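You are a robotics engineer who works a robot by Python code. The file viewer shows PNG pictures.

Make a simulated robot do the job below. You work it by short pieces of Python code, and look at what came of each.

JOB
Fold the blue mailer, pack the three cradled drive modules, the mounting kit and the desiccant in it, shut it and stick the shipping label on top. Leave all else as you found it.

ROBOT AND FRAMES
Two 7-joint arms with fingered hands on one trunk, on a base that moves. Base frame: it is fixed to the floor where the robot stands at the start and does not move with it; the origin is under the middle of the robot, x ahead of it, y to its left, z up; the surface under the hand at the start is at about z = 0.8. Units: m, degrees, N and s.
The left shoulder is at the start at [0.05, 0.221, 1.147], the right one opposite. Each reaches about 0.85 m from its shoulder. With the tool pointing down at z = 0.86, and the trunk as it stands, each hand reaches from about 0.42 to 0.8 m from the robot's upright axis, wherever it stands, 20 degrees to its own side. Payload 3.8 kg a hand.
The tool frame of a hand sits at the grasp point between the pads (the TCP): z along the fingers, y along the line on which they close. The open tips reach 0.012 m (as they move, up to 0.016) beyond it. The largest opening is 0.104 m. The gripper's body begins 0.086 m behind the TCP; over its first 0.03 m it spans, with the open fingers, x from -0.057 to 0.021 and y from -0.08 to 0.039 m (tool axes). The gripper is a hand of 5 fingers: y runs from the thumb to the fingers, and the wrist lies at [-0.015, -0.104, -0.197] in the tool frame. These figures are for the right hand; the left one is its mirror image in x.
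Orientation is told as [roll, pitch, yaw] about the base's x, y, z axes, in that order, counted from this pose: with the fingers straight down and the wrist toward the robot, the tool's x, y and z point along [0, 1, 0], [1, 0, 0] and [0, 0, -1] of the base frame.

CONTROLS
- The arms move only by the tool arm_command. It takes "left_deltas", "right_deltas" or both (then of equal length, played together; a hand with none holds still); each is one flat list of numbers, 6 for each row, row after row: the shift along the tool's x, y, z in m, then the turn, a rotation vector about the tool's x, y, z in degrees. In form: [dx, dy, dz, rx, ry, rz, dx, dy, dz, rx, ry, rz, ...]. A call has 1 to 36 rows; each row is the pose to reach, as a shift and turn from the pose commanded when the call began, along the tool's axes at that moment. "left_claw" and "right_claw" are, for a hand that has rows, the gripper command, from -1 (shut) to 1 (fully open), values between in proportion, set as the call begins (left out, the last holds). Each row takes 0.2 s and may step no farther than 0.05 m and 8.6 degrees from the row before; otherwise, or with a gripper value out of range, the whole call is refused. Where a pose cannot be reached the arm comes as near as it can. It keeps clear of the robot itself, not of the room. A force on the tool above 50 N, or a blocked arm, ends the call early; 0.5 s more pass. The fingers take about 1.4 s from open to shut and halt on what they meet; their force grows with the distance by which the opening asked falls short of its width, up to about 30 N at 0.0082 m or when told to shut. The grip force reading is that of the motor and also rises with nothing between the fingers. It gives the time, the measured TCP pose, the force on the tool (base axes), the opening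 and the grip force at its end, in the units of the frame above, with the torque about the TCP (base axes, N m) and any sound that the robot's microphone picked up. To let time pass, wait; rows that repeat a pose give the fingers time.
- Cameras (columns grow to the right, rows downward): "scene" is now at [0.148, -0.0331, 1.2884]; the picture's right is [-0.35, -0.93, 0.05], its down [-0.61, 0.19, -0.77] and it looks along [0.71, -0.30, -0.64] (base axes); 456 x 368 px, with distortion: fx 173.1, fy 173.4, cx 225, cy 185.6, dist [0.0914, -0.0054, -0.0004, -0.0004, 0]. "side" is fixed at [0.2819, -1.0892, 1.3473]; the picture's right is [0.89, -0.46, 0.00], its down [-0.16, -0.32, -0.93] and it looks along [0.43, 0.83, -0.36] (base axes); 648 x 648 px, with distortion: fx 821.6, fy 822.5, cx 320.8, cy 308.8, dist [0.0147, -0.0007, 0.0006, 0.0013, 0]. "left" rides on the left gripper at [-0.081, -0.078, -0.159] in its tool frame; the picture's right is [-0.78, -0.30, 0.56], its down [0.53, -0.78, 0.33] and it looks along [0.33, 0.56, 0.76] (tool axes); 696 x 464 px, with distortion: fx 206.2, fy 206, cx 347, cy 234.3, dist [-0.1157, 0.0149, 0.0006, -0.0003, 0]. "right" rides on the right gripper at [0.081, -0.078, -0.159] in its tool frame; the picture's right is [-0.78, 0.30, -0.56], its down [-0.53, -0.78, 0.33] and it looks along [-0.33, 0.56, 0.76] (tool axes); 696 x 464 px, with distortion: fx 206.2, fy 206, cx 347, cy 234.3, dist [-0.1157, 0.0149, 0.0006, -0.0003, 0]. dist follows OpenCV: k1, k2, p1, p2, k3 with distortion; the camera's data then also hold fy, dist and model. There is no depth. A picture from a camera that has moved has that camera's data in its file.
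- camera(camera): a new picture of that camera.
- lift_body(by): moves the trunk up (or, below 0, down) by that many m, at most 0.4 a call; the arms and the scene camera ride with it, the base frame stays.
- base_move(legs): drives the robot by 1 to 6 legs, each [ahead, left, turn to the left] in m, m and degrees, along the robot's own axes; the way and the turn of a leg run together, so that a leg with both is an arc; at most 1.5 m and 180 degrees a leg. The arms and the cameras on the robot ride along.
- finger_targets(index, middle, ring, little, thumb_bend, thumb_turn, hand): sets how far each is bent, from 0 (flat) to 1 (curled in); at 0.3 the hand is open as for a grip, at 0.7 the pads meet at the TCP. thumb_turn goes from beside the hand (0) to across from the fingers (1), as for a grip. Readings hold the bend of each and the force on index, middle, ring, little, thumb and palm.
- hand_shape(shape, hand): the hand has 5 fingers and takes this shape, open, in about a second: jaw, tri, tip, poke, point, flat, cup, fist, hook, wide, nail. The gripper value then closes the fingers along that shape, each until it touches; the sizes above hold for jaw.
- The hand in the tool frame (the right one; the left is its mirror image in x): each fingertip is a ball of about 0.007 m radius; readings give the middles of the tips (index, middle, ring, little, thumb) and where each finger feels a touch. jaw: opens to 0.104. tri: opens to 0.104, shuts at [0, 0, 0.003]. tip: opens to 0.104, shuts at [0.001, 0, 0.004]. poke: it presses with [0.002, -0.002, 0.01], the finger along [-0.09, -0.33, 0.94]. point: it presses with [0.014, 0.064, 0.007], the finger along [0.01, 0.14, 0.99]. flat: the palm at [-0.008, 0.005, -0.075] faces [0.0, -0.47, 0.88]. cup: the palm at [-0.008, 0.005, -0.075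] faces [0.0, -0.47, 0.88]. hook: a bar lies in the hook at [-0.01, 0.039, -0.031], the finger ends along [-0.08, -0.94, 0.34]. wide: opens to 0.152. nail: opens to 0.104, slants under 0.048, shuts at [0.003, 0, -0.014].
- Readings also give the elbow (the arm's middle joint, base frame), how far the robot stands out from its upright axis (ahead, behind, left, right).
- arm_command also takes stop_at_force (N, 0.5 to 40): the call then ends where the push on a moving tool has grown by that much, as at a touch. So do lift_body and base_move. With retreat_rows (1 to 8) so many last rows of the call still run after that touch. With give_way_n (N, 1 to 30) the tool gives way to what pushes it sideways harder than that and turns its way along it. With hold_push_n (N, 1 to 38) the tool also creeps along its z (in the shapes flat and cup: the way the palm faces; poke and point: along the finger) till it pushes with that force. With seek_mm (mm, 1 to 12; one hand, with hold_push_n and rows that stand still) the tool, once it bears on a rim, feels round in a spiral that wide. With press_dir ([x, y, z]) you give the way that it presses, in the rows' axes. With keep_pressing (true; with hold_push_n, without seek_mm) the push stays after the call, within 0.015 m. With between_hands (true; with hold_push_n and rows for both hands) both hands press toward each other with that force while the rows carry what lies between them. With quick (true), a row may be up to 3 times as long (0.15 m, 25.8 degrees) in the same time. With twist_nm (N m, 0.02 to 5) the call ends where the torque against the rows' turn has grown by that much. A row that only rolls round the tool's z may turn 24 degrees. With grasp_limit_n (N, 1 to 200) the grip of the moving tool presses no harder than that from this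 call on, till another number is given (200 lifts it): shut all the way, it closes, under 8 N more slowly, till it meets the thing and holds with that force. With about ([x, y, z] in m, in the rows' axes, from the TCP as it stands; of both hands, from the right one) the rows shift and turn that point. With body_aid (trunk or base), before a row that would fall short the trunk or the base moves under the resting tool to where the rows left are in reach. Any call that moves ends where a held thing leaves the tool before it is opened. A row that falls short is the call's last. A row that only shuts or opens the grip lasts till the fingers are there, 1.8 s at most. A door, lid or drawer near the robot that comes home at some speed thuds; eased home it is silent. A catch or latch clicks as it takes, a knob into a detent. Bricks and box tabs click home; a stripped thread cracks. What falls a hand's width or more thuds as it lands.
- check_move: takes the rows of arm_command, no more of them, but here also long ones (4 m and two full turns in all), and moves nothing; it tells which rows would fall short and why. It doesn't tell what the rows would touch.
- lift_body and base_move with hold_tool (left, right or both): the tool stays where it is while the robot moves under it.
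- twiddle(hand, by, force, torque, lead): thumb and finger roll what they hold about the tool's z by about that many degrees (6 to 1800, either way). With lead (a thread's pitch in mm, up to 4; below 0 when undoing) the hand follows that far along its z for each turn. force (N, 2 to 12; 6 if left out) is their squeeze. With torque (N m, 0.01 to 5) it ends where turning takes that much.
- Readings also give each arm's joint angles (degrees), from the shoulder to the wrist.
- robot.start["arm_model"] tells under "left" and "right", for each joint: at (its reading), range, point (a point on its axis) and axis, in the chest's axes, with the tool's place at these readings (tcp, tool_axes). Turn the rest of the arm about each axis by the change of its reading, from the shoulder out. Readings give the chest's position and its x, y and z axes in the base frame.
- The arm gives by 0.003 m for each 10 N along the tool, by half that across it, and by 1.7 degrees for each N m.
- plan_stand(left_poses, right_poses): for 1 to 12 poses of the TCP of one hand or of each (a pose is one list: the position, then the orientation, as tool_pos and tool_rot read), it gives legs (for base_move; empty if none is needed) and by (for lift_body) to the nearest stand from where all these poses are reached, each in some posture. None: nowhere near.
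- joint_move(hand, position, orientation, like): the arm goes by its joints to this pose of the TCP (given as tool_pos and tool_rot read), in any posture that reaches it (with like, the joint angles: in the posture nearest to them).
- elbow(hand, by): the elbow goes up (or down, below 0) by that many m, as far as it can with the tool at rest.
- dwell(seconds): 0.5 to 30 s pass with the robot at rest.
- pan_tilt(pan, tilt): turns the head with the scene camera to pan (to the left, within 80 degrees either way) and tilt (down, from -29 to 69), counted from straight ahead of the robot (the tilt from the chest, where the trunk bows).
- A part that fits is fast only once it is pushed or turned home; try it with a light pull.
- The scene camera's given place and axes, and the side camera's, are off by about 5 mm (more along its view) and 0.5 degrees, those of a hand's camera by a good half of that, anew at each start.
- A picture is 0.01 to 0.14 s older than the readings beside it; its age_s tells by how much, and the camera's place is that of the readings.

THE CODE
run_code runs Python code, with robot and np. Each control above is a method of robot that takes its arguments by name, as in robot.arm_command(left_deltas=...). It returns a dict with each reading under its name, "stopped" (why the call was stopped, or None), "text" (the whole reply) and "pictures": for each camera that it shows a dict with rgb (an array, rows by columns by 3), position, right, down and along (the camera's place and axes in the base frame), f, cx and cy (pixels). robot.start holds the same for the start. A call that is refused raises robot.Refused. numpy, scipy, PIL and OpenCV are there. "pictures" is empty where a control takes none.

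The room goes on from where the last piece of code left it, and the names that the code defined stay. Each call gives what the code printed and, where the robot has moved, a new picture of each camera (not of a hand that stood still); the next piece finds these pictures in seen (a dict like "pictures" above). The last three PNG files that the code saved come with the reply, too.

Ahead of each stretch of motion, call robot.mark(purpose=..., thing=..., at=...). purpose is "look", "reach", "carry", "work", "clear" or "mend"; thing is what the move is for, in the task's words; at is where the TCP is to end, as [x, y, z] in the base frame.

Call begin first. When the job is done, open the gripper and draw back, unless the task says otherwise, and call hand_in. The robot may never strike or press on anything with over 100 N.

Request:
begin()

```text
The code runs in /workdir/runs/start0.
clock: 0.0
left_tool_pos: [0.5418, 0.1447, 0.9362]
left_tool_rot: [0.0, 0.0, 0.0]
left_contact_force: [-0.2, -0.3, 0.2]
left_ft_torque: [0.02, -0.02, -0.02]
left_opening: 0.1037
left_grip_force: 0.0
left_shape: jaw
left_bend: [0.3, 0.3, 0.3, 0.3, 0.3, 0.97]
left_finger forces: [0.1, 0.0, 0.1, 0.1, 0.0, 0.0]
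left_fingertips: [[-0.0056, 0.0582, 0.0028], [0.0107, 0.0587, 0.004], [0.0278, 0.0598, 0.0004], [0.0427, 0.057, -0.019], [-0.0001, -0.059, 0.0024]]
left_joint angles: [38.5, 11.8, -17.4, 113.3, 9.4, -103.2, 21.0]
left_elbow: [0.2205, 0.2702, 0.9117]
right_tool_pos: [0.525, -0.2982, 0.9845]
right_tool_rot: [0.1, 0.0, 0.0]
right_contact_force: [0.3, 0.6, 0.2]
right_ft_torque: [0.02, 0.03, -0.02]
right_opening: 0.1036
right_grip_force: 0.0
right_shape: jaw
right_bend: [0.3, 0.3, 0.3, 0.3, 0.3, 0.97]
right_finger forces: [0.0, 0.0, 0.0, 0.1, 0.0, 0.0]
right_fingertips: [[0.0056, 0.058, 0.0026], [-0.0103, 0.0589, 0.0037], [-0.0283, 0.0589, 0.0005], [-0.0434, 0.0565, -0.0186], [0.0002, -0.0585, 0.0025]]
right_joint angles: [53.9, 67.1, -33.2, 115.5, -120.9, 80.3, -143.4]
right_elbow: [0.161, -0.4828, 1.0747]
trunk travel left (down, up): [-0.225, 0.231]
robot x, y, heading: [-0.0004, -0.0026, -0.1]
stands out: [0.618, 0.316, 0.333, 0.561]
chest position: [0.0107, -0.0006, 1.152]
chest axes: [[0.99, 0.0, -0.1411], [0.0, 1.0, 0.0001], [0.1411, -0.0001, 0.99]]
head pan, tilt: [-21.0, 32.3]
at 0 s; pictures: scene, right, left, side
```

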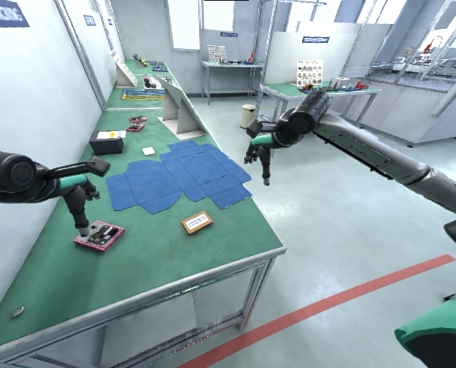

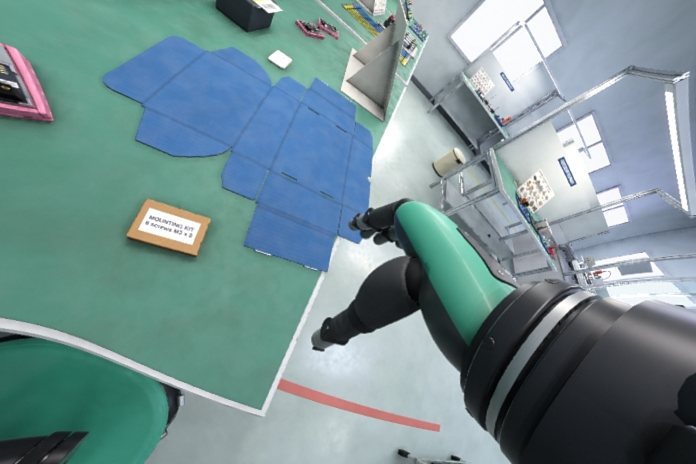

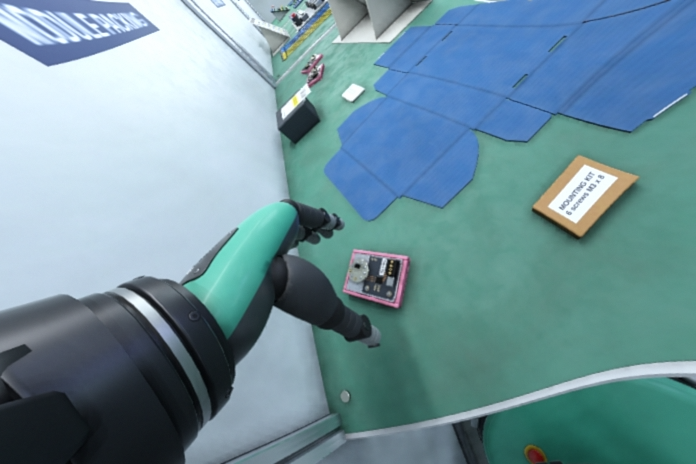

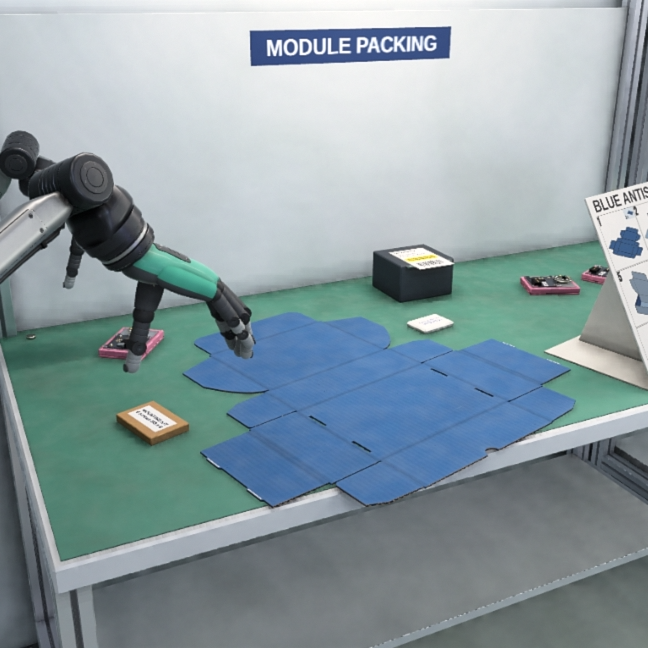

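```python
import cv2, os, json
from PIL import Image
print(robot.start.keys())
S=robot.start['pictures']
for k,v in S.items():
    print(k,{a:(b if a!='rgb' else b.shape) for a,b in v.items()})
print(json.dumps(robot.start['arm_model'],default=str))
def up(im,box=None,s=2,name='a.png'):
    a=Image.fromarray(im)
    if box: a=a.crop(box)
    a=a.resize((int(a.width*s),int(a.height*s)),Image.LANCZOS); a.save(name)
up(S['side']['rgb'],(160,280,648,540),3,'a.png')
up(S['side']['rgb'],(520,160,648,420),5,'b.png')
up(S['scene']['rgb'],(60,50,330,270),5,'c.png')
print(os.getcwd(),os.listdir('.'))
```

```text
dict_keys(['stopped', 'text', 'clock', 'left_tool_pos', 'left_tool_rot', 'left_contact_force', 'left_ft_torque', 'left_opening', 'left_grip_force', 'left_shape', 'left_bend', 'left_finger forces', 'left_fingertips', 'left_joint angles', 'left_elbow', 'right_tool_pos', 'right_tool_rot', 'right_contact_force', 'right_ft_torque', 'right_opening', 'right_grip_force', 'right_shape', 'right_bend', 'right_finger forces', 'right_fingertips', 'right_joint angles', 'right_elbow', 'trunk travel left (down, up)', 'robot x, y, heading', 'stands out', 'chest position', 'chest axes', 'head pan, tilt', 'pictures', 'arm_model'])
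scene {'position': array([ 0.148 , -0.0331,  1.2884]), 'right': array([-0.3545, -0.9337,  0.0505]), 'down': array([-0.6134,  0.1915, -0.7662]), 'along': array([ 0.7057, -0.3026, -0.6406]), 'f': 173.1, 'cx': 225.0, 'cy': 185.6, 'fy': 173.4, 'dist': array([ 0.0914, -0.0054, -0.0004, -0.0004,  0.    ]), 'model': 'radial', 'age_s': 0.028, 'rgb': (368, 456, 3)}
right {'position': array([ 0.4469, -0.2164,  1.1447]), 'right': array([ 0.2952, -0.777 ,  0.556 ]), 'down': array([-0.7761, -0.5344, -0.3347]), 'along': array([ 0.5571, -0.3327, -0.7609]), 'f': 206.2, 'cx': 347.0, 'cy': 234.3, 'fy': 206.0, 'dist': array([-0.1157,  0.0149,  0.0006, -0.0003,  0.    ]), 'model': 'radial', 'age_s': 0.025, 'rgb': (464, 696, 3)}
left {'position': array([0.464 , 0.0639, 1.0957]), 'right': array([-0.2958, -0.7757, -0.5576]), 'down': array([-0.7774,  0.5346, -0.3313]), 'along': array([ 0.5551,  0.3355, -0.7612]), 'f': 206.2, 'cx': 347.0, 'cy': 234.3, 'fy': 206.0, 'dist': array([-0.1157,  0.0149,  0.0006, -0.0003,  0.    ]), 'model': 'radial', 'age_s': 0.045, 'rgb': (464, 696, 3)}
side {'position': array([ 0.2819, -1.0892,  1.3473]), 'right': array([ 0.889 , -0.4579,  0.    ]), 'down': array([-0.1638, -0.318 , -0.9339]), 'along': array([ 0.4276,  0.8302, -0.3577]), 'f': 821.6, 'cx': 320.8, 'cy': 308.8, 'fy': 822.5, 'dist': array([ 0.0147, -0.0007,  0.0006,  0.0013,  0.    ]), 'model': 'radial', 'age_s': 0.097, 'rgb': (648, 648, 3)}
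{"left": {"at": [38.53, 11.79, -17.4, 113.29, 9.43, -103.21, 21.05], "range": [[-66.0, 170.0], [-23.0, 147.0], [-147.0, 147.0], [2.0, 144.0], [-164.0, 164.0], [-115.0, 115.0], [-172.0, 172.0]], "point": [[0.0397, 0.1522, 0.0002], [0.0397, 0.2212, 0.0002], [0.0931, 0.2391, -0.0669], [0.241, 0.2722, -0.2072], [0.3171, 0.2376, -0.1371], [0.424, 0.1596, 0.0424], [0.4629, 0.1596, 0.0036]], "axis": [[0.0, -1.0, 0.0001], [0.7822, 0.0, 0.6231], [-0.6099, -0.2043, 0.7657], [-0.1125, -0.9341, -0.3388], [-0.4793, 0.3496, -0.805], [-0.2535, -0.9333, -0.2544], [-0.7084, 0.0, 0.7058]], "slides": [false, false, false, false, false, false, false], "tcp": [0.5552, 0.1446, -0.1381], "tool_axes": [[0.0, 1.0, 0.0], [0.99, 0.0, 0.141], [0.141, 0.0, -0.99]]}, "right": {"at": [53.86, 67.14, -33.16, 115.47, -120.9, 80.25, -143.36], "range": [[-66.0, 170.0], [-23.0, 147.0], [-147.0, 147.0], [2.0, 144.0], [-164.0, 164.0], [-115.0, 115.0], [-172.0, 172.0]], "point": [[0.0397, -0.152, 0.0002], [0.0397, -0.221, 0.0002], [0.0672, -0.3018, -0.0198], [0.158, -0.4838, -0.0554], [0.249, -0.444, -0.0105], [0.4002, -0.3128, 0.0878], [0.4392, -0.3128, 0.049]], "axis": [[0.0, -1.0, 0.0001], [-0.5895, 0.0, -0.8078], [0.3139, -0.9214, -0.229], [-0.3006, -0.3252, 0.8966], [0.6781, 0.5882, 0.4407], [-0.4211, 0.8024, -0.423], [0.7085, -0.0002, -0.7057]], "slides": [false, false, false, false, false, false, false], "tcp": [0.5314, -0.2978, -0.0927], "tool_axes": [[0.0001, 1.0, -0.0002], [0.99, 0.0, 0.1411], [0.1411, -0.0002, -0.99]]}}
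/workdir/runs/start0 ['now.json', '.link', '.new', 'a.png', '.mark', 'c.png', '.shown', 'printed.txt', 'pics', 'b.png']
at 0 s; pictures: a.png, b.png, c.png
```

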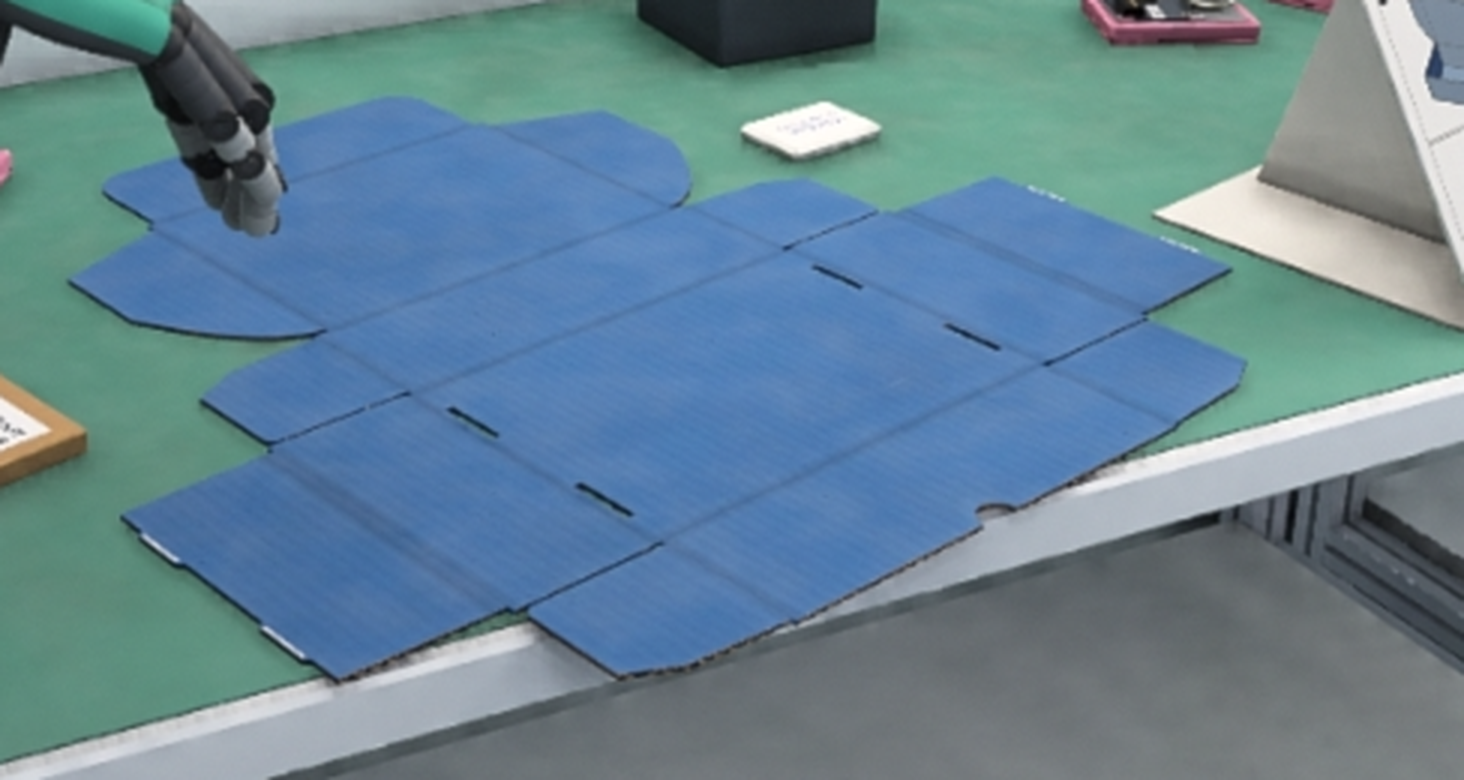

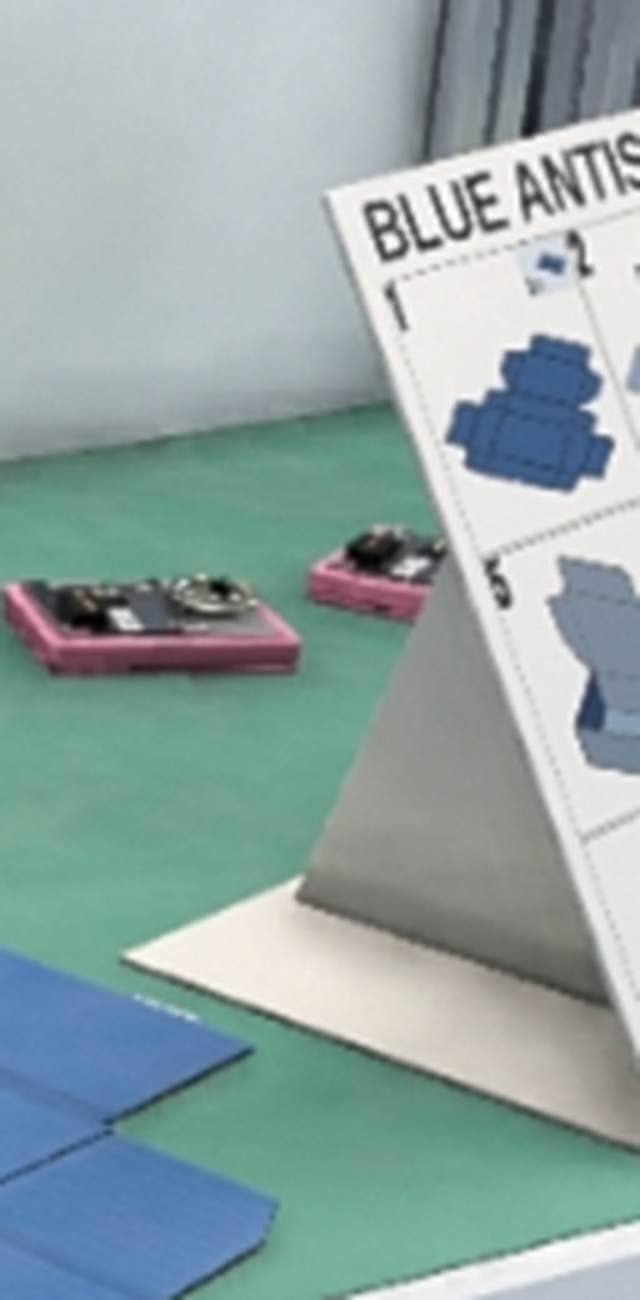

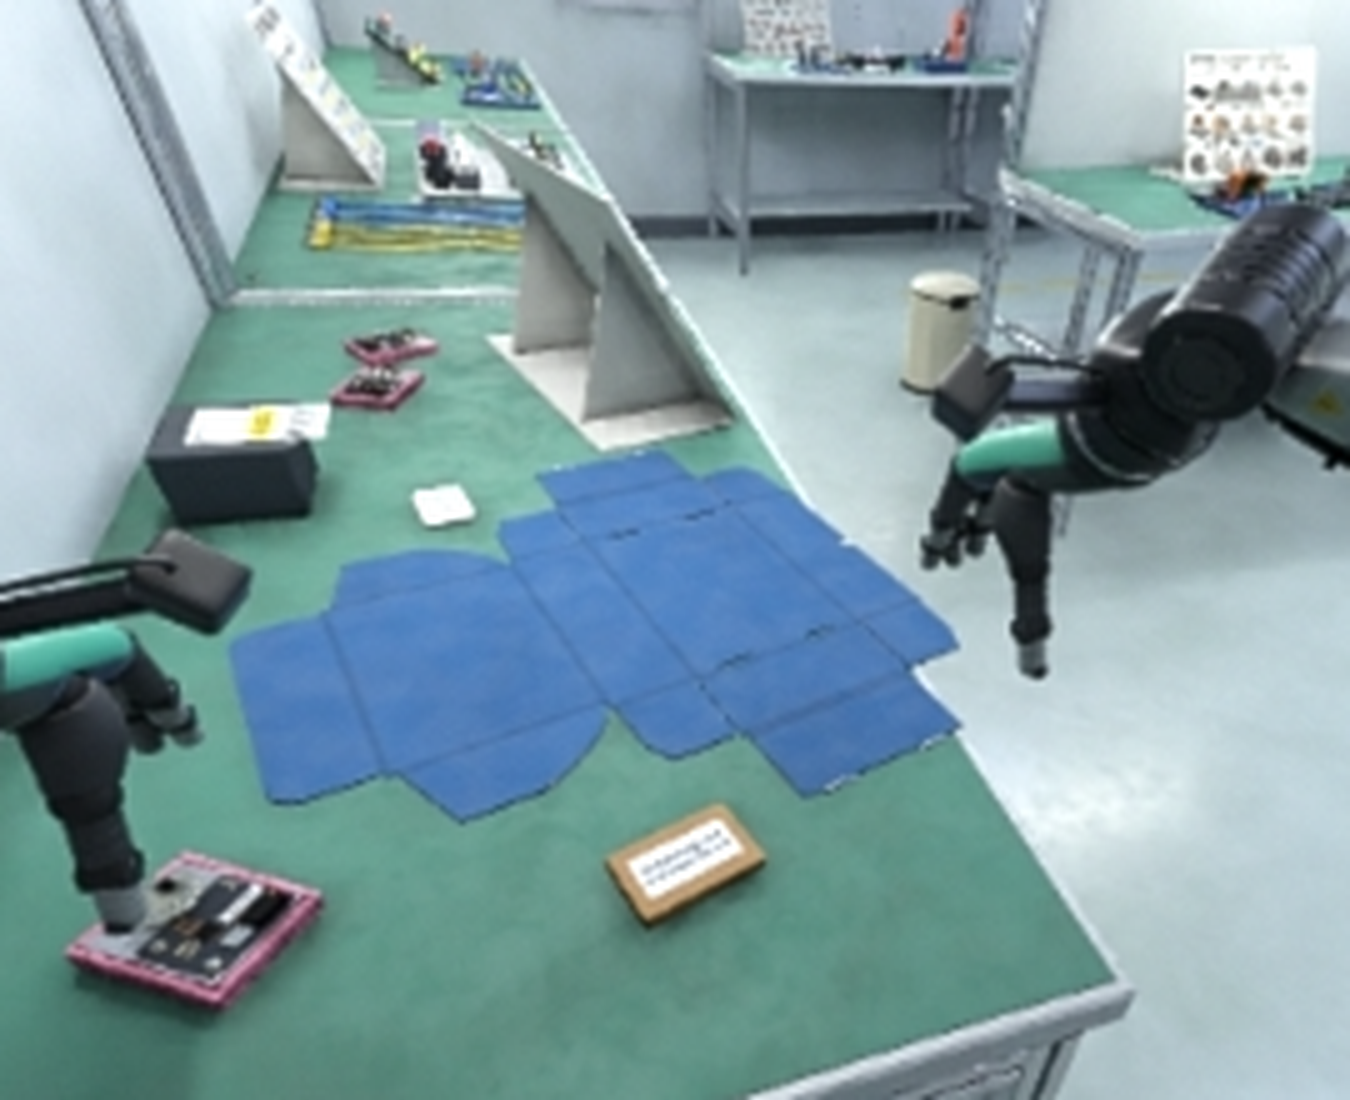

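```python
from scipy.spatial.transform import Rotation as Rot
from scipy.optimize import least_squares
from PIL import ImageDraw
np.set_printoptions(precision=4,suppress=True,linewidth=160)
def Kof(c): return np.array([[c['f'],0,c['cx']],[0,c.get('fy',c['f']),c['cy']],[0,0,1.]])
def Rof(c):
    R=np.array([c['right'],c['down'],c['along']],float)
    u,s,vt=np.linalg.svd(R); return u@vt
def proj(c,P):
    P=np.atleast_2d(np.array(P,float)); q=(P-c['position'])@Rof(c).T
    z=np.where(q[:,2]>1e-4,q[:,2],np.nan)
    x=q[:,0]/z;y=q[:,1]/z;k1,k2,p1,p2,k3=c['dist'];r2=x*x+y*y
    d=1+k1*r2+k2*r2**2+k3*r2**3
    xd=x*d+2*p1*x*y+p2*(r2+2*x*x); yd=y*d+p1*(r2+2*y*y)+2*p2*x*y
    out=np.stack([c['f']*xd+c['cx'],c.get('fy',c['f'])*yd+c['cy']],1)
    out[r2>9]=np.nan
    return out
def ray(c,uv):
    uv=np.array(uv,float); xd=(uv[0]-c['cx'])/c['f']; yd=(uv[1]-c['cy'])/c.get('fy',c['f'])
    k1,k2,p1,p2,k3=c['dist']
    def f(v):
        x,y=v;r2=x*x+y*y;d=1+k1*r2+k2*r2**2+k3*r2**3
        return [x*d+2*p1*x*y+p2*(r2+2*x*x)-xd,y*d+p1*(r2+2*y*y)+2*p2*x*y-yd]
    x,y=least_squares(f,[xd,yd]).x
    d=Rof(c).T@np.array([x,y,1]); return d/np.linalg.norm(d)
def onz(c,uv,z):
    d=ray(c,uv); return c['position']+d*(z-c['position'][2])/d[2]
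def tri(*obs):
    A=np.zeros((3,3));b=np.zeros(3)
    for c,uv in obs:
        d=ray(c,uv);M=np.eye(3)-np.outer(d,d);A+=M;b+=M@c['position']
    p=np.linalg.solve(A,b)
    return p,[np.round(proj(c,p)[0]-uv,1) for c,uv in obs]
def ortho(c,x0,x1,y0,y1,z,ppm=1000,name=None,grid=0.05,T=None):
    # picture: x to the right, y up
    xs=np.arange(x0,x1,1/ppm);ys=np.arange(y1,y0,-1/ppm)
    X,Y=np.meshgrid(xs,ys);P=np.stack([X.ravel(),Y.ravel(),np.full(X.size,z)],1)
    if T is not None: P=P@T[:3,:3].T+T[:3,3]
    uv=np.nan_to_num(proj(c,P),nan=-10).reshape(X.shape+(2,)).astype(np.float32)
    im=cv2.remap(c['rgb'],uv[...,0],uv[...,1],cv2.INTER_CUBIC)
    a=Image.fromarray(im)
    if grid:
        d=ImageDraw.Draw(a,'RGBA')
        for x in np.arange(np.ceil(x0/grid-1e-6)*grid,x1,grid):
            d.line([((x-x0)*ppm,0),((x-x0)*ppm,a.height)],fill=(255,255,0,60)); d.text(((x-x0)*ppm+2,2),'%.2f'%x,fill=(255,0,0,255))
        for y in np.arange(np.ceil(y0/grid-1e-6)*grid,y1,grid):
            d.line([(0,(y1-y)*ppm),(a.width,(y1-y)*ppm)],fill=(255,255,0,60)); d.text((2,(y1-y)*ppm+2),'%.2f'%y,fill=(255,0,0,255))
    if name: a.save(name)
    return a
ortho(S['side'],0.3,1.7,-0.4,0.45,0.8,1000,'a.png')
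ortho(S['right'],0.3,1.7,-0.4,0.45,0.8,1000,'b.png')
ortho(S['scene'],0.3,1.7,-0.4,0.45,0.8,1000,'c.png')
```

```text
at 0 s; pictures: a.png, b.png, c.png
```

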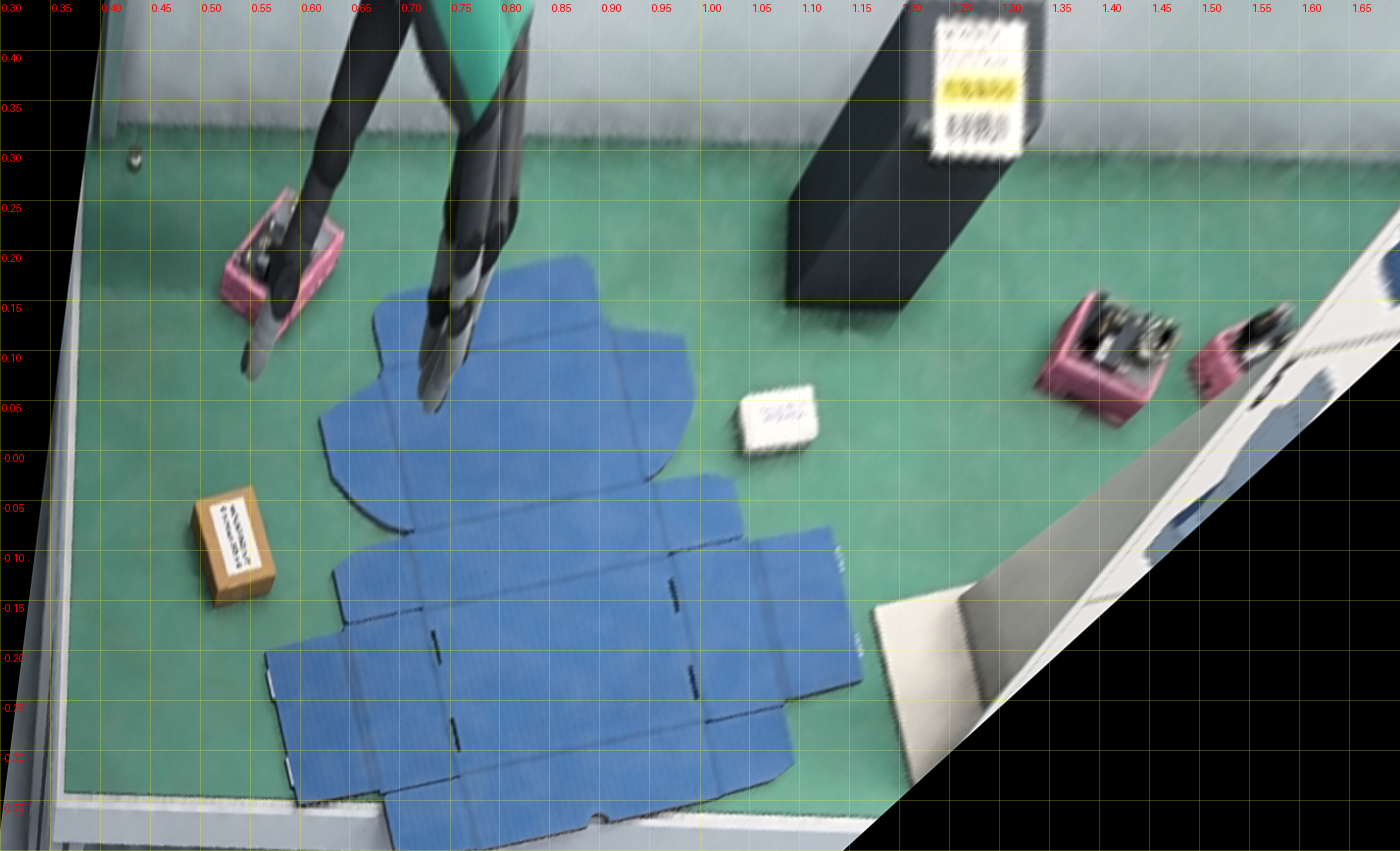

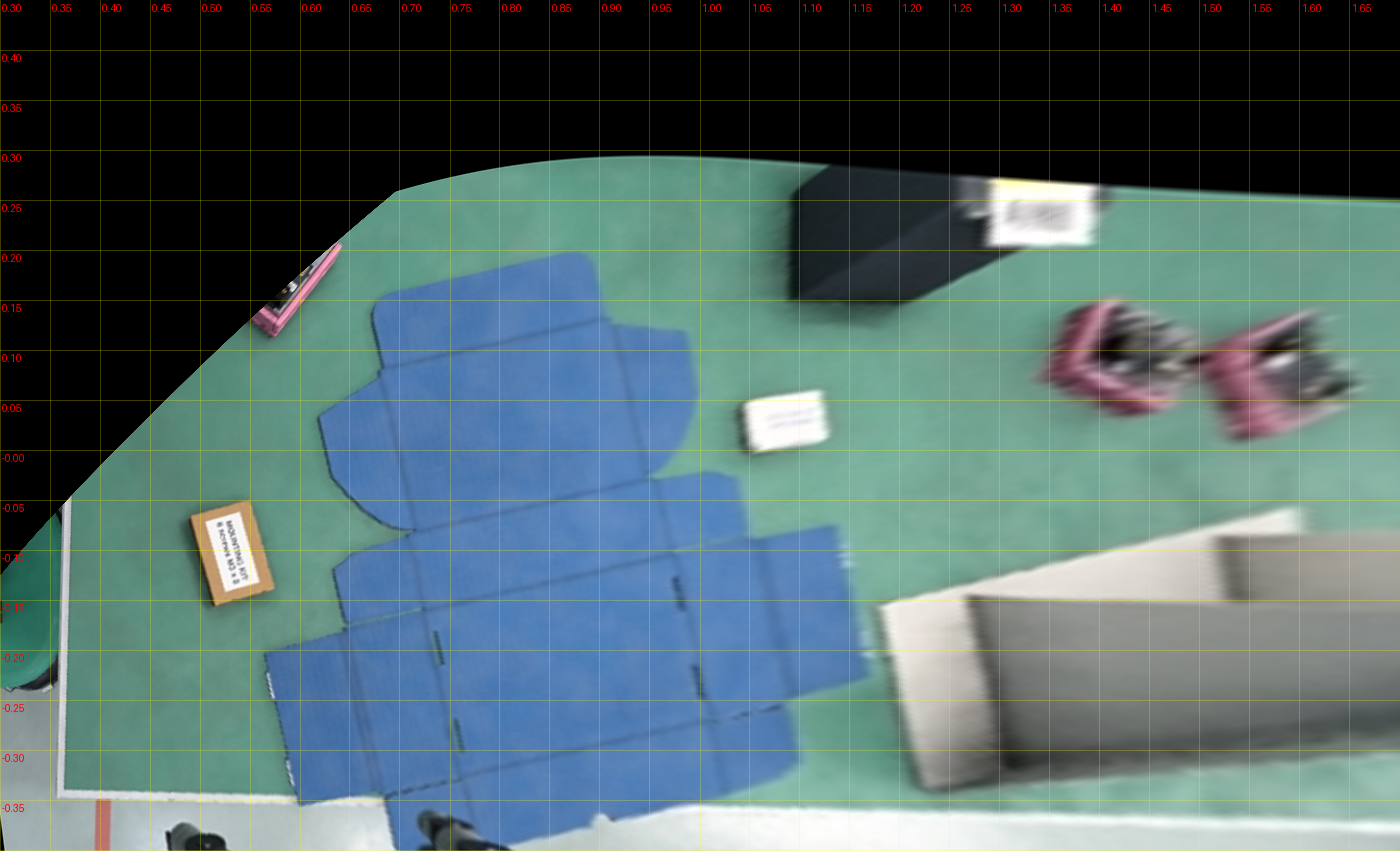

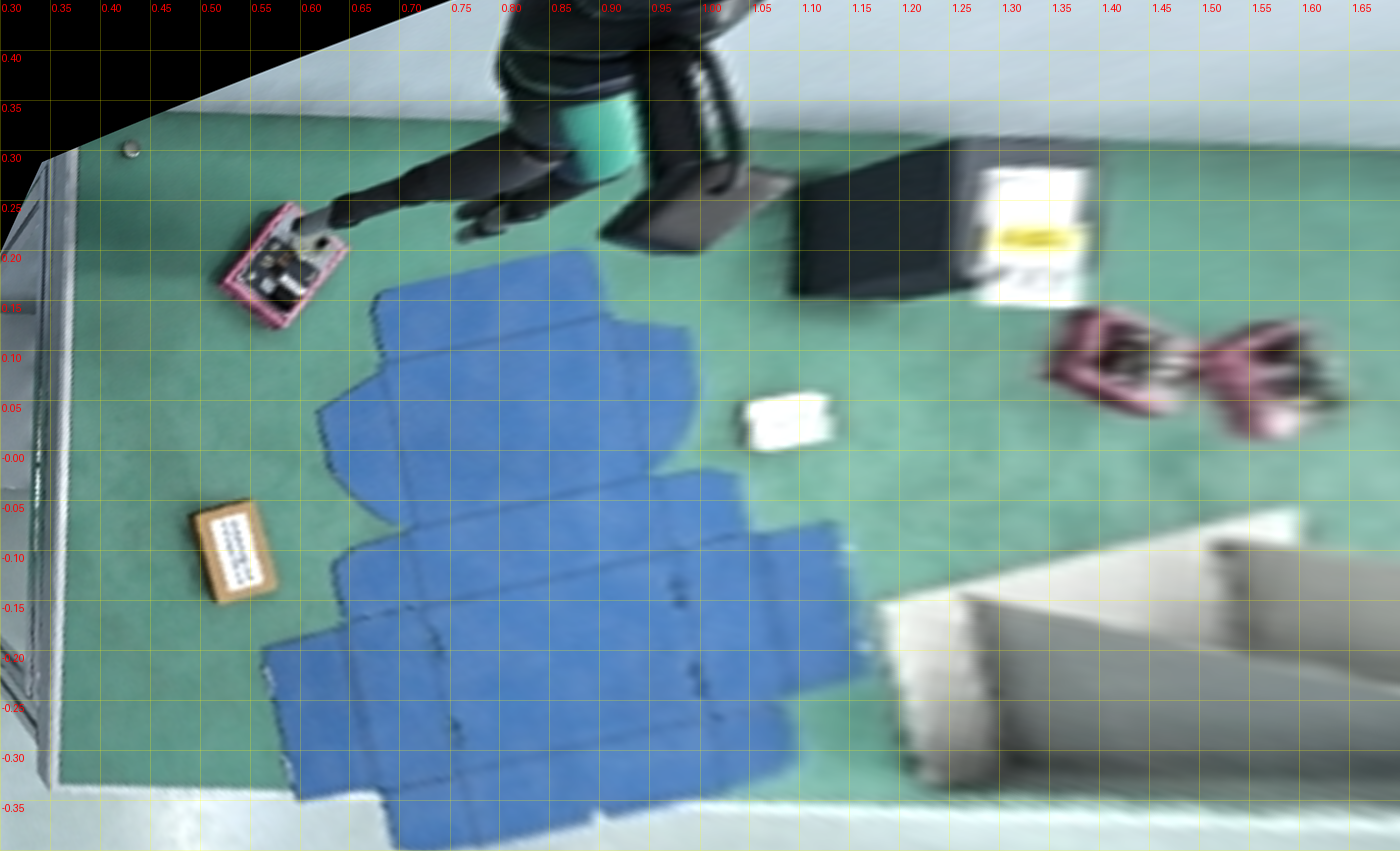

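```python
import time
robot.mark(purpose="look",thing="floor on the way to the bench's front",at=[0.525,-0.298,0.985])
r=robot.pan_tilt(pan=-70,tilt=35)
print(r['text'])
c=robot.camera(camera='scene')['pictures']['scene']
up(c['rgb'],None,3,'a.png')
ortho(c,-1,2.5,-2.5,0.5,0.0,300,'b.png',grid=0.25)
```

```text
clock: 1.6
left_tool_pos: [0.5418, 0.1447, 0.9362]
left_tool_rot: [0.0, 0.0, 0.0]
left_contact_force: [-0.4, 0.0, 0.1]
left_ft_torque: [-0.02, -0.05, 0.01]
left_opening: 0.1037
left_grip_force: 0.2
left_shape: jaw
left_bend: [0.3, 0.3, 0.3, 0.3, 0.3, 0.97]
left_finger forces: [0.0, 0.1, 0.0, 0.1, 0.0, 0.0]
left_fingertips: [[-0.0056, 0.0582, 0.0028], [0.0107, 0.0587, 0.004], [0.0278, 0.0598, 0.0004], [0.0427, 0.057, -0.019], [-0.0001, -0.059, 0.0024]]
left_joint angles: [38.5, 11.8, -17.4, 113.3, 9.4, -103.2, 21.0]
left_elbow: [0.2205, 0.2702, 0.9117]
right_tool_pos: [0.525, -0.2982, 0.9845]
right_tool_rot: [0.1, 0.0, 0.0]
right_contact_force: [-0.4, 0.9, 0.7]
right_ft_torque: [-0.01, 0.0, 0.0]
right_opening: 0.1036
right_grip_force: 0.2
right_shape: jaw
right_bend: [0.3, 0.3, 0.3, 0.3, 0.3, 0.97]
right_finger forces: [0.1, 0.0, 0.0, 0.0, 0.1, 0.2]
right_fingertips: [[0.0056, 0.058, 0.0026], [-0.0103, 0.0589, 0.0037], [-0.0283, 0.0589, 0.0005], [-0.0434, 0.0565, -0.0186], [0.0002, -0.0585, 0.0025]]
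right_joint angles: [53.9, 67.1, -33.2, 115.5, -120.9, 80.3, -143.4]
right_elbow: [0.161, -0.4828, 1.0747]
trunk travel left (down, up): [-0.225, 0.231]
robot x, y, heading: [-0.0004, -0.0026, -0.1]
stands out: [0.618, 0.316, 0.333, 0.561]
chest position: [0.0107, -0.0006, 1.152]
chest axes: [[0.99, 0.0, -0.1411], [0.0, 1.0, 0.0001], [0.1411, -0.0001, 0.99]]
head pan, tilt: [-69.9, 35.1]
at 2 s; pictures: scene, side, a.png, b.png
```

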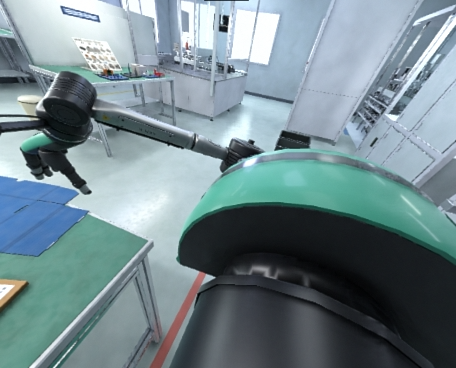

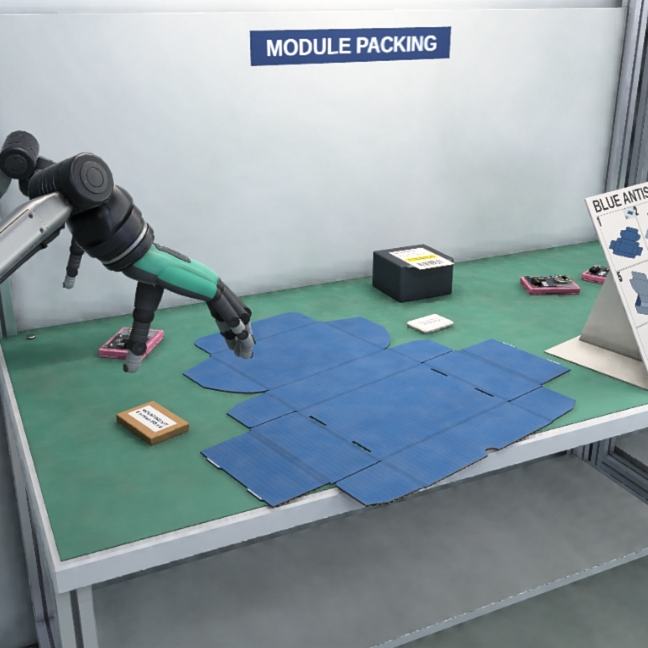

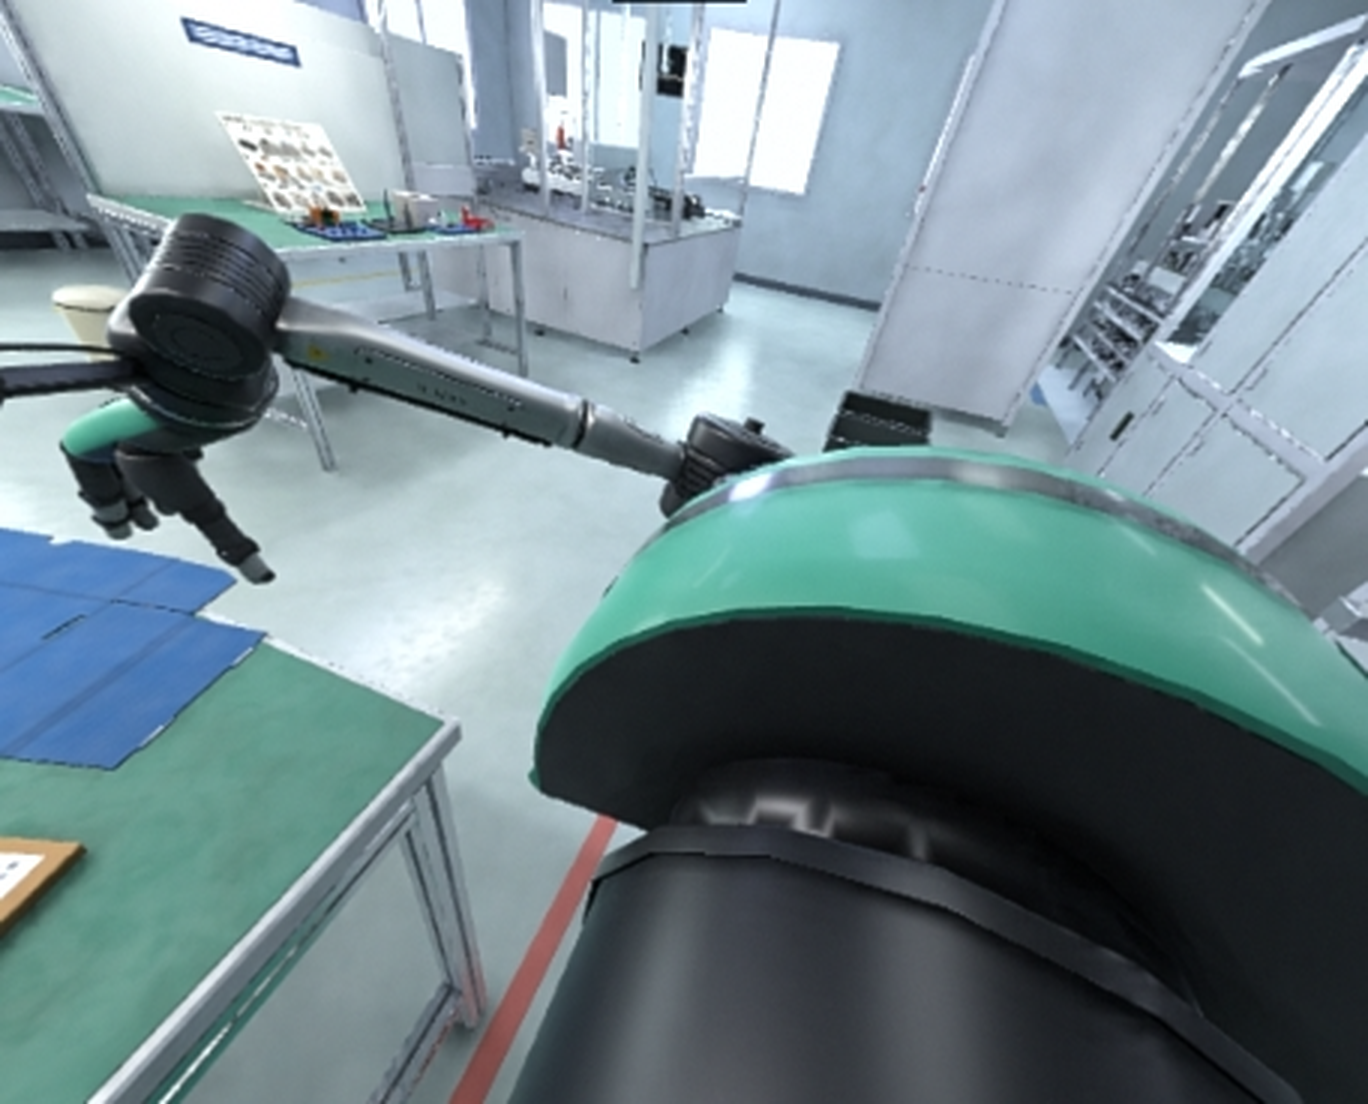

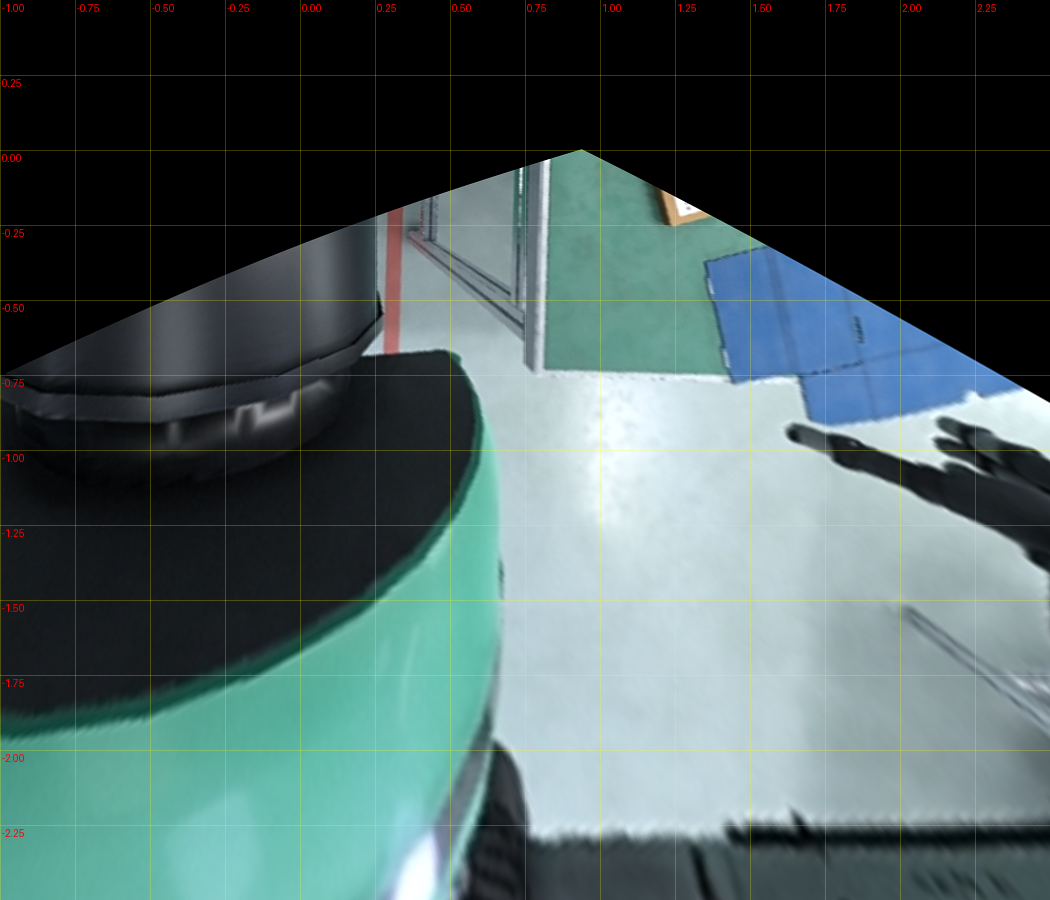

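```python
ortho(S['right'],-1,2.5,-2.5,0.5,0.0,300,'b.png',grid=0.25)
up(S['right']['rgb'],(250,300,696,464),3,'a.png')
```

```text
at 2 s; pictures: b.png, a.png
```

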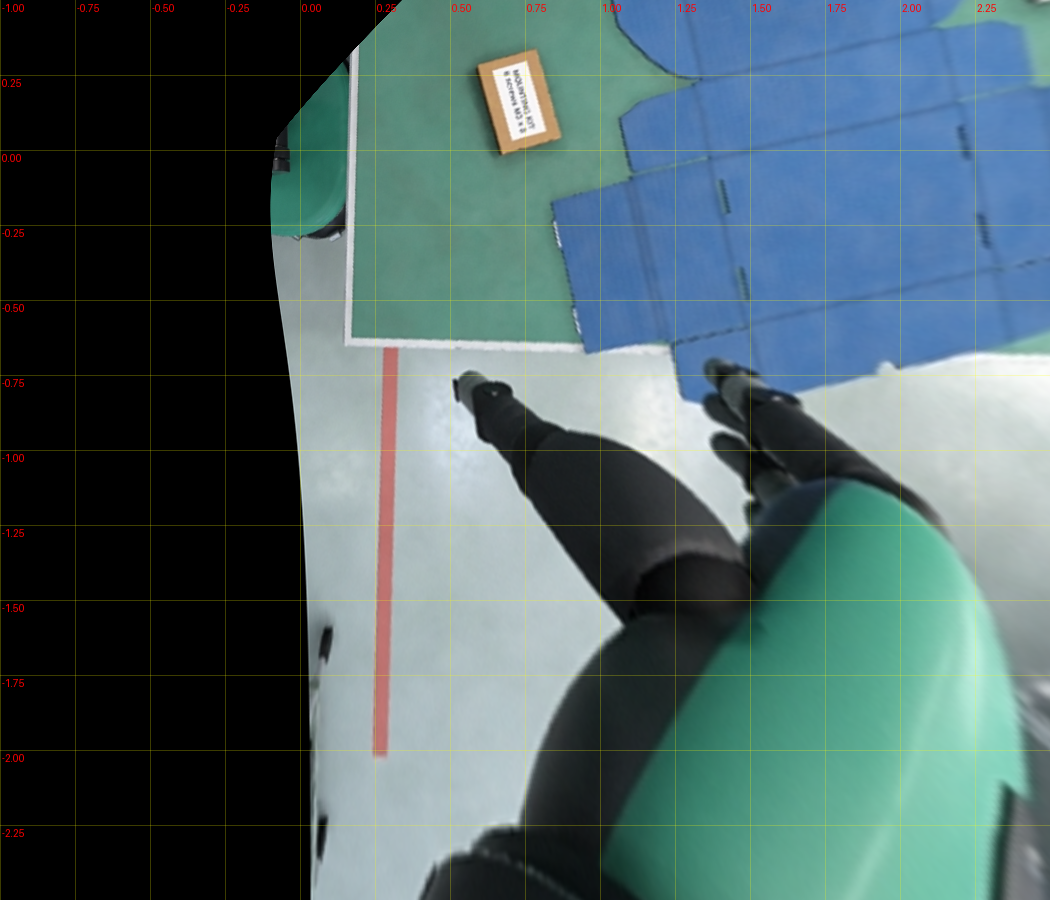

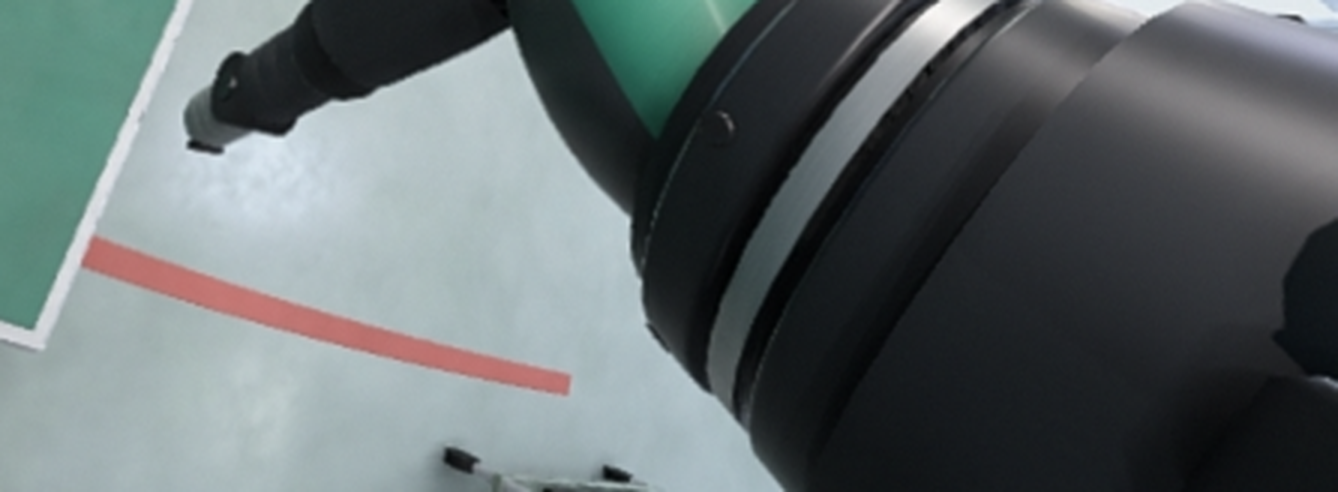

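```python
def twist_leg(frm,to):
    x,y,h=frm; X,Y,H=to
    th=np.radians(H-h); c,s=np.cos(np.radians(h)),np.sin(np.radians(h))
    d=np.array([c*(X-x)+s*(Y-y),-s*(X-x)+c*(Y-y)])
    if abs(th)<1e-6: return [float(d[0]),float(d[1]),0.]
    A=np.array([[np.sin(th),-(1-np.cos(th))],[1-np.cos(th),np.sin(th)]])/th
    v=np.linalg.solve(A,d); return [float(v[0]),float(v[1]),float(H-h)]
robot.mark(purpose="reach",thing="blue mailer",at=[1.13,-0.37,0.985])
legs=[[0,-0.45,0],twist_leg((0,-0.452,0),(0.97,-0.94,102))]
print(legs)
r=robot.base_move(legs=legs)
print(r['stopped'],r['robot x, y, heading'],r['right_tool_pos'],r['left_tool_pos'])
r=robot.pan_tilt(pan=-10,tilt=35)
```

```text
[[0, -0.45, 0], [0.264801635497302, -1.2151663806626478, 102.0]]
None [0.969, -0.9245, 103.1] [1.1404, -0.3446, 0.9858] [0.7053, -0.4304, 0.9367]
at 12 s; pictures: scene, right, left, side
```

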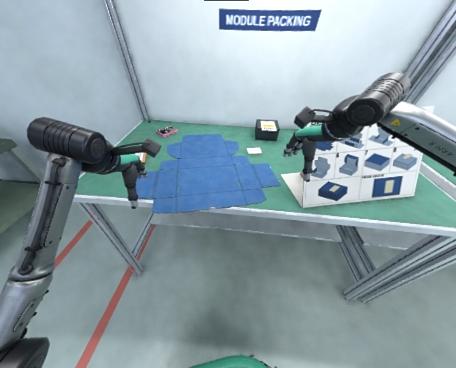

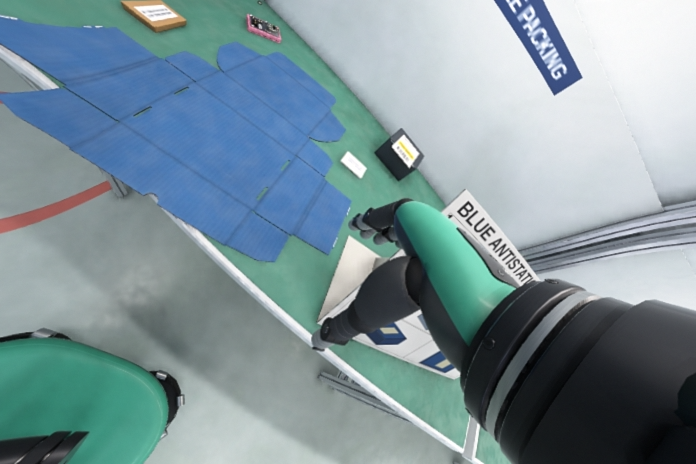

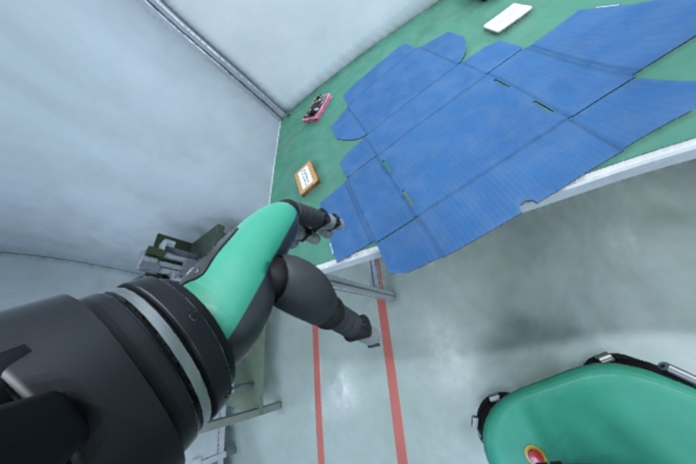

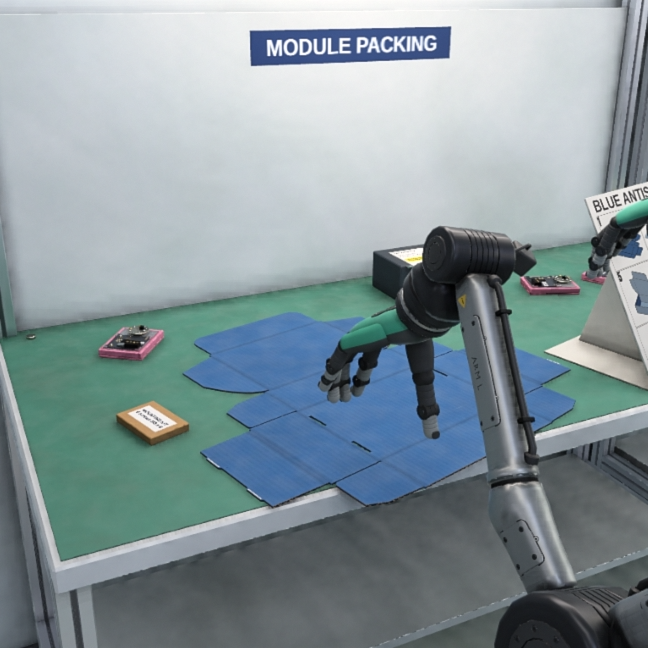

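```python
P1=dict(seen)
up(seen['scene']['rgb'],(280,90,440,220),8,'a.png')
R0=np.array([[0,1,0],[1,0,0],[0,0,-1.]]).T
def rpy2R(rpy): return Rot.from_euler('xyz',rpy,degrees=True).as_matrix()@R0
def R2rpy(R): return Rot.from_matrix(R@R0.T).as_euler('xyz',degrees=True)
last=r
def pose(h,rr=None):
    rr=rr or last
    return np.array(rr[h+'_tool_pos'],float),rpy2R(rr[h+'_tool_rot'])
print(r['text'])
# card corners
c=seen['scene']
print('bottom L',onz(c,(304,207),0.802),'bottom R',onz(c,(414,195),0.802))
print(tri((S['side'],(584.5,198)),(seen['right'],(467,188))))
print(tri((S['scene'],(154,74)),(seen['right'],(467,188))))
print(tri((S['scene'],(181,90)),(seen['right'],(467,188)),(S['side'],(584.5,198))))
```

```text
clock: 12.1
left_tool_pos: [0.7059, -0.4306, 0.9359]
left_tool_rot: [0.0, 0.1, 103.2]
left_contact_force: [-0.1, -0.5, 0.6]
left_ft_torque: [-0.03, 0.01, -0.01]
left_opening: 0.1037
left_grip_force: 0.1
left_shape: jaw
left_bend: [0.3, 0.3, 0.3, 0.3, 0.3, 0.97]
left_finger forces: [0.0, 0.1, 0.1, 0.0, 0.1, 0.0]
left_fingertips: [[-0.0056, 0.0582, 0.0028], [0.0107, 0.0587, 0.004], [0.0278, 0.0598, 0.0004], [0.0427, 0.057, -0.019], [-0.0001, -0.059, 0.0024]]
left_joint angles: [38.5, 11.8, -17.4, 113.3, 9.4, -103.2, 21.0]
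left_elbow: [0.6546, -0.773, 0.9115]
right_tool_pos: [1.1397, -0.3464, 0.9858]
right_tool_rot: [0.0, 0.1, 103.1]
right_contact_force: [0.1, 0.2, 0.1]
right_ft_torque: [0.04, -0.02, 0.01]
right_opening: 0.1036
right_grip_force: 0.1
right_shape: jaw
right_bend: [0.3, 0.3, 0.3, 0.3, 0.3, 0.97]
right_finger forces: [0.0, 0.1, 0.1, 0.0, 0.0, 0.0]
right_fingertips: [[0.0056, 0.058, 0.0026], [-0.0103, 0.0589, 0.0037], [-0.0283, 0.0589, 0.0005], [-0.0434, 0.0565, -0.0186], [0.0002, -0.0585, 0.0025]]
right_joint angles: [53.9, 67.1, -33.2, 115.4, -120.9, 80.3, -143.4]
right_elbow: [1.4021, -0.6606, 1.0726]
trunk travel left (down, up): [-0.225, 0.231]
robot x, y, heading: [0.9688, -0.9247, 103.1]
stands out: [0.617, 0.352, 0.334, 0.561]
chest position: [0.9666, -0.9148, 1.152]
chest axes: [[-0.2255, 0.964, -0.1411], [-0.9737, -0.2278, 0.0001], [-0.0321, 0.1374, 0.99]]
head pan, tilt: [-10.0, 35.0]
bottom L [ 1.2216 -0.3472  0.802 ] bottom R [ 1.6304 -0.2512  0.802 ]
(array([ 1.1866, -0.1933,  1.0631]), [array([-0.2, -1.3]), array([-1.5,  1. ])])
(array([ 1.2323, -0.0926,  1.0773]), [array([ 4.4, 10.4]), array([ 27.1, -12.3])])
(array([ 1.1856, -0.1948,  1.0633]), [array([-0.1, -0.1]), array([-1.9,  0.9]), array([ 0.1, -1.2])])
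at 12 s; pictures: a.png
```

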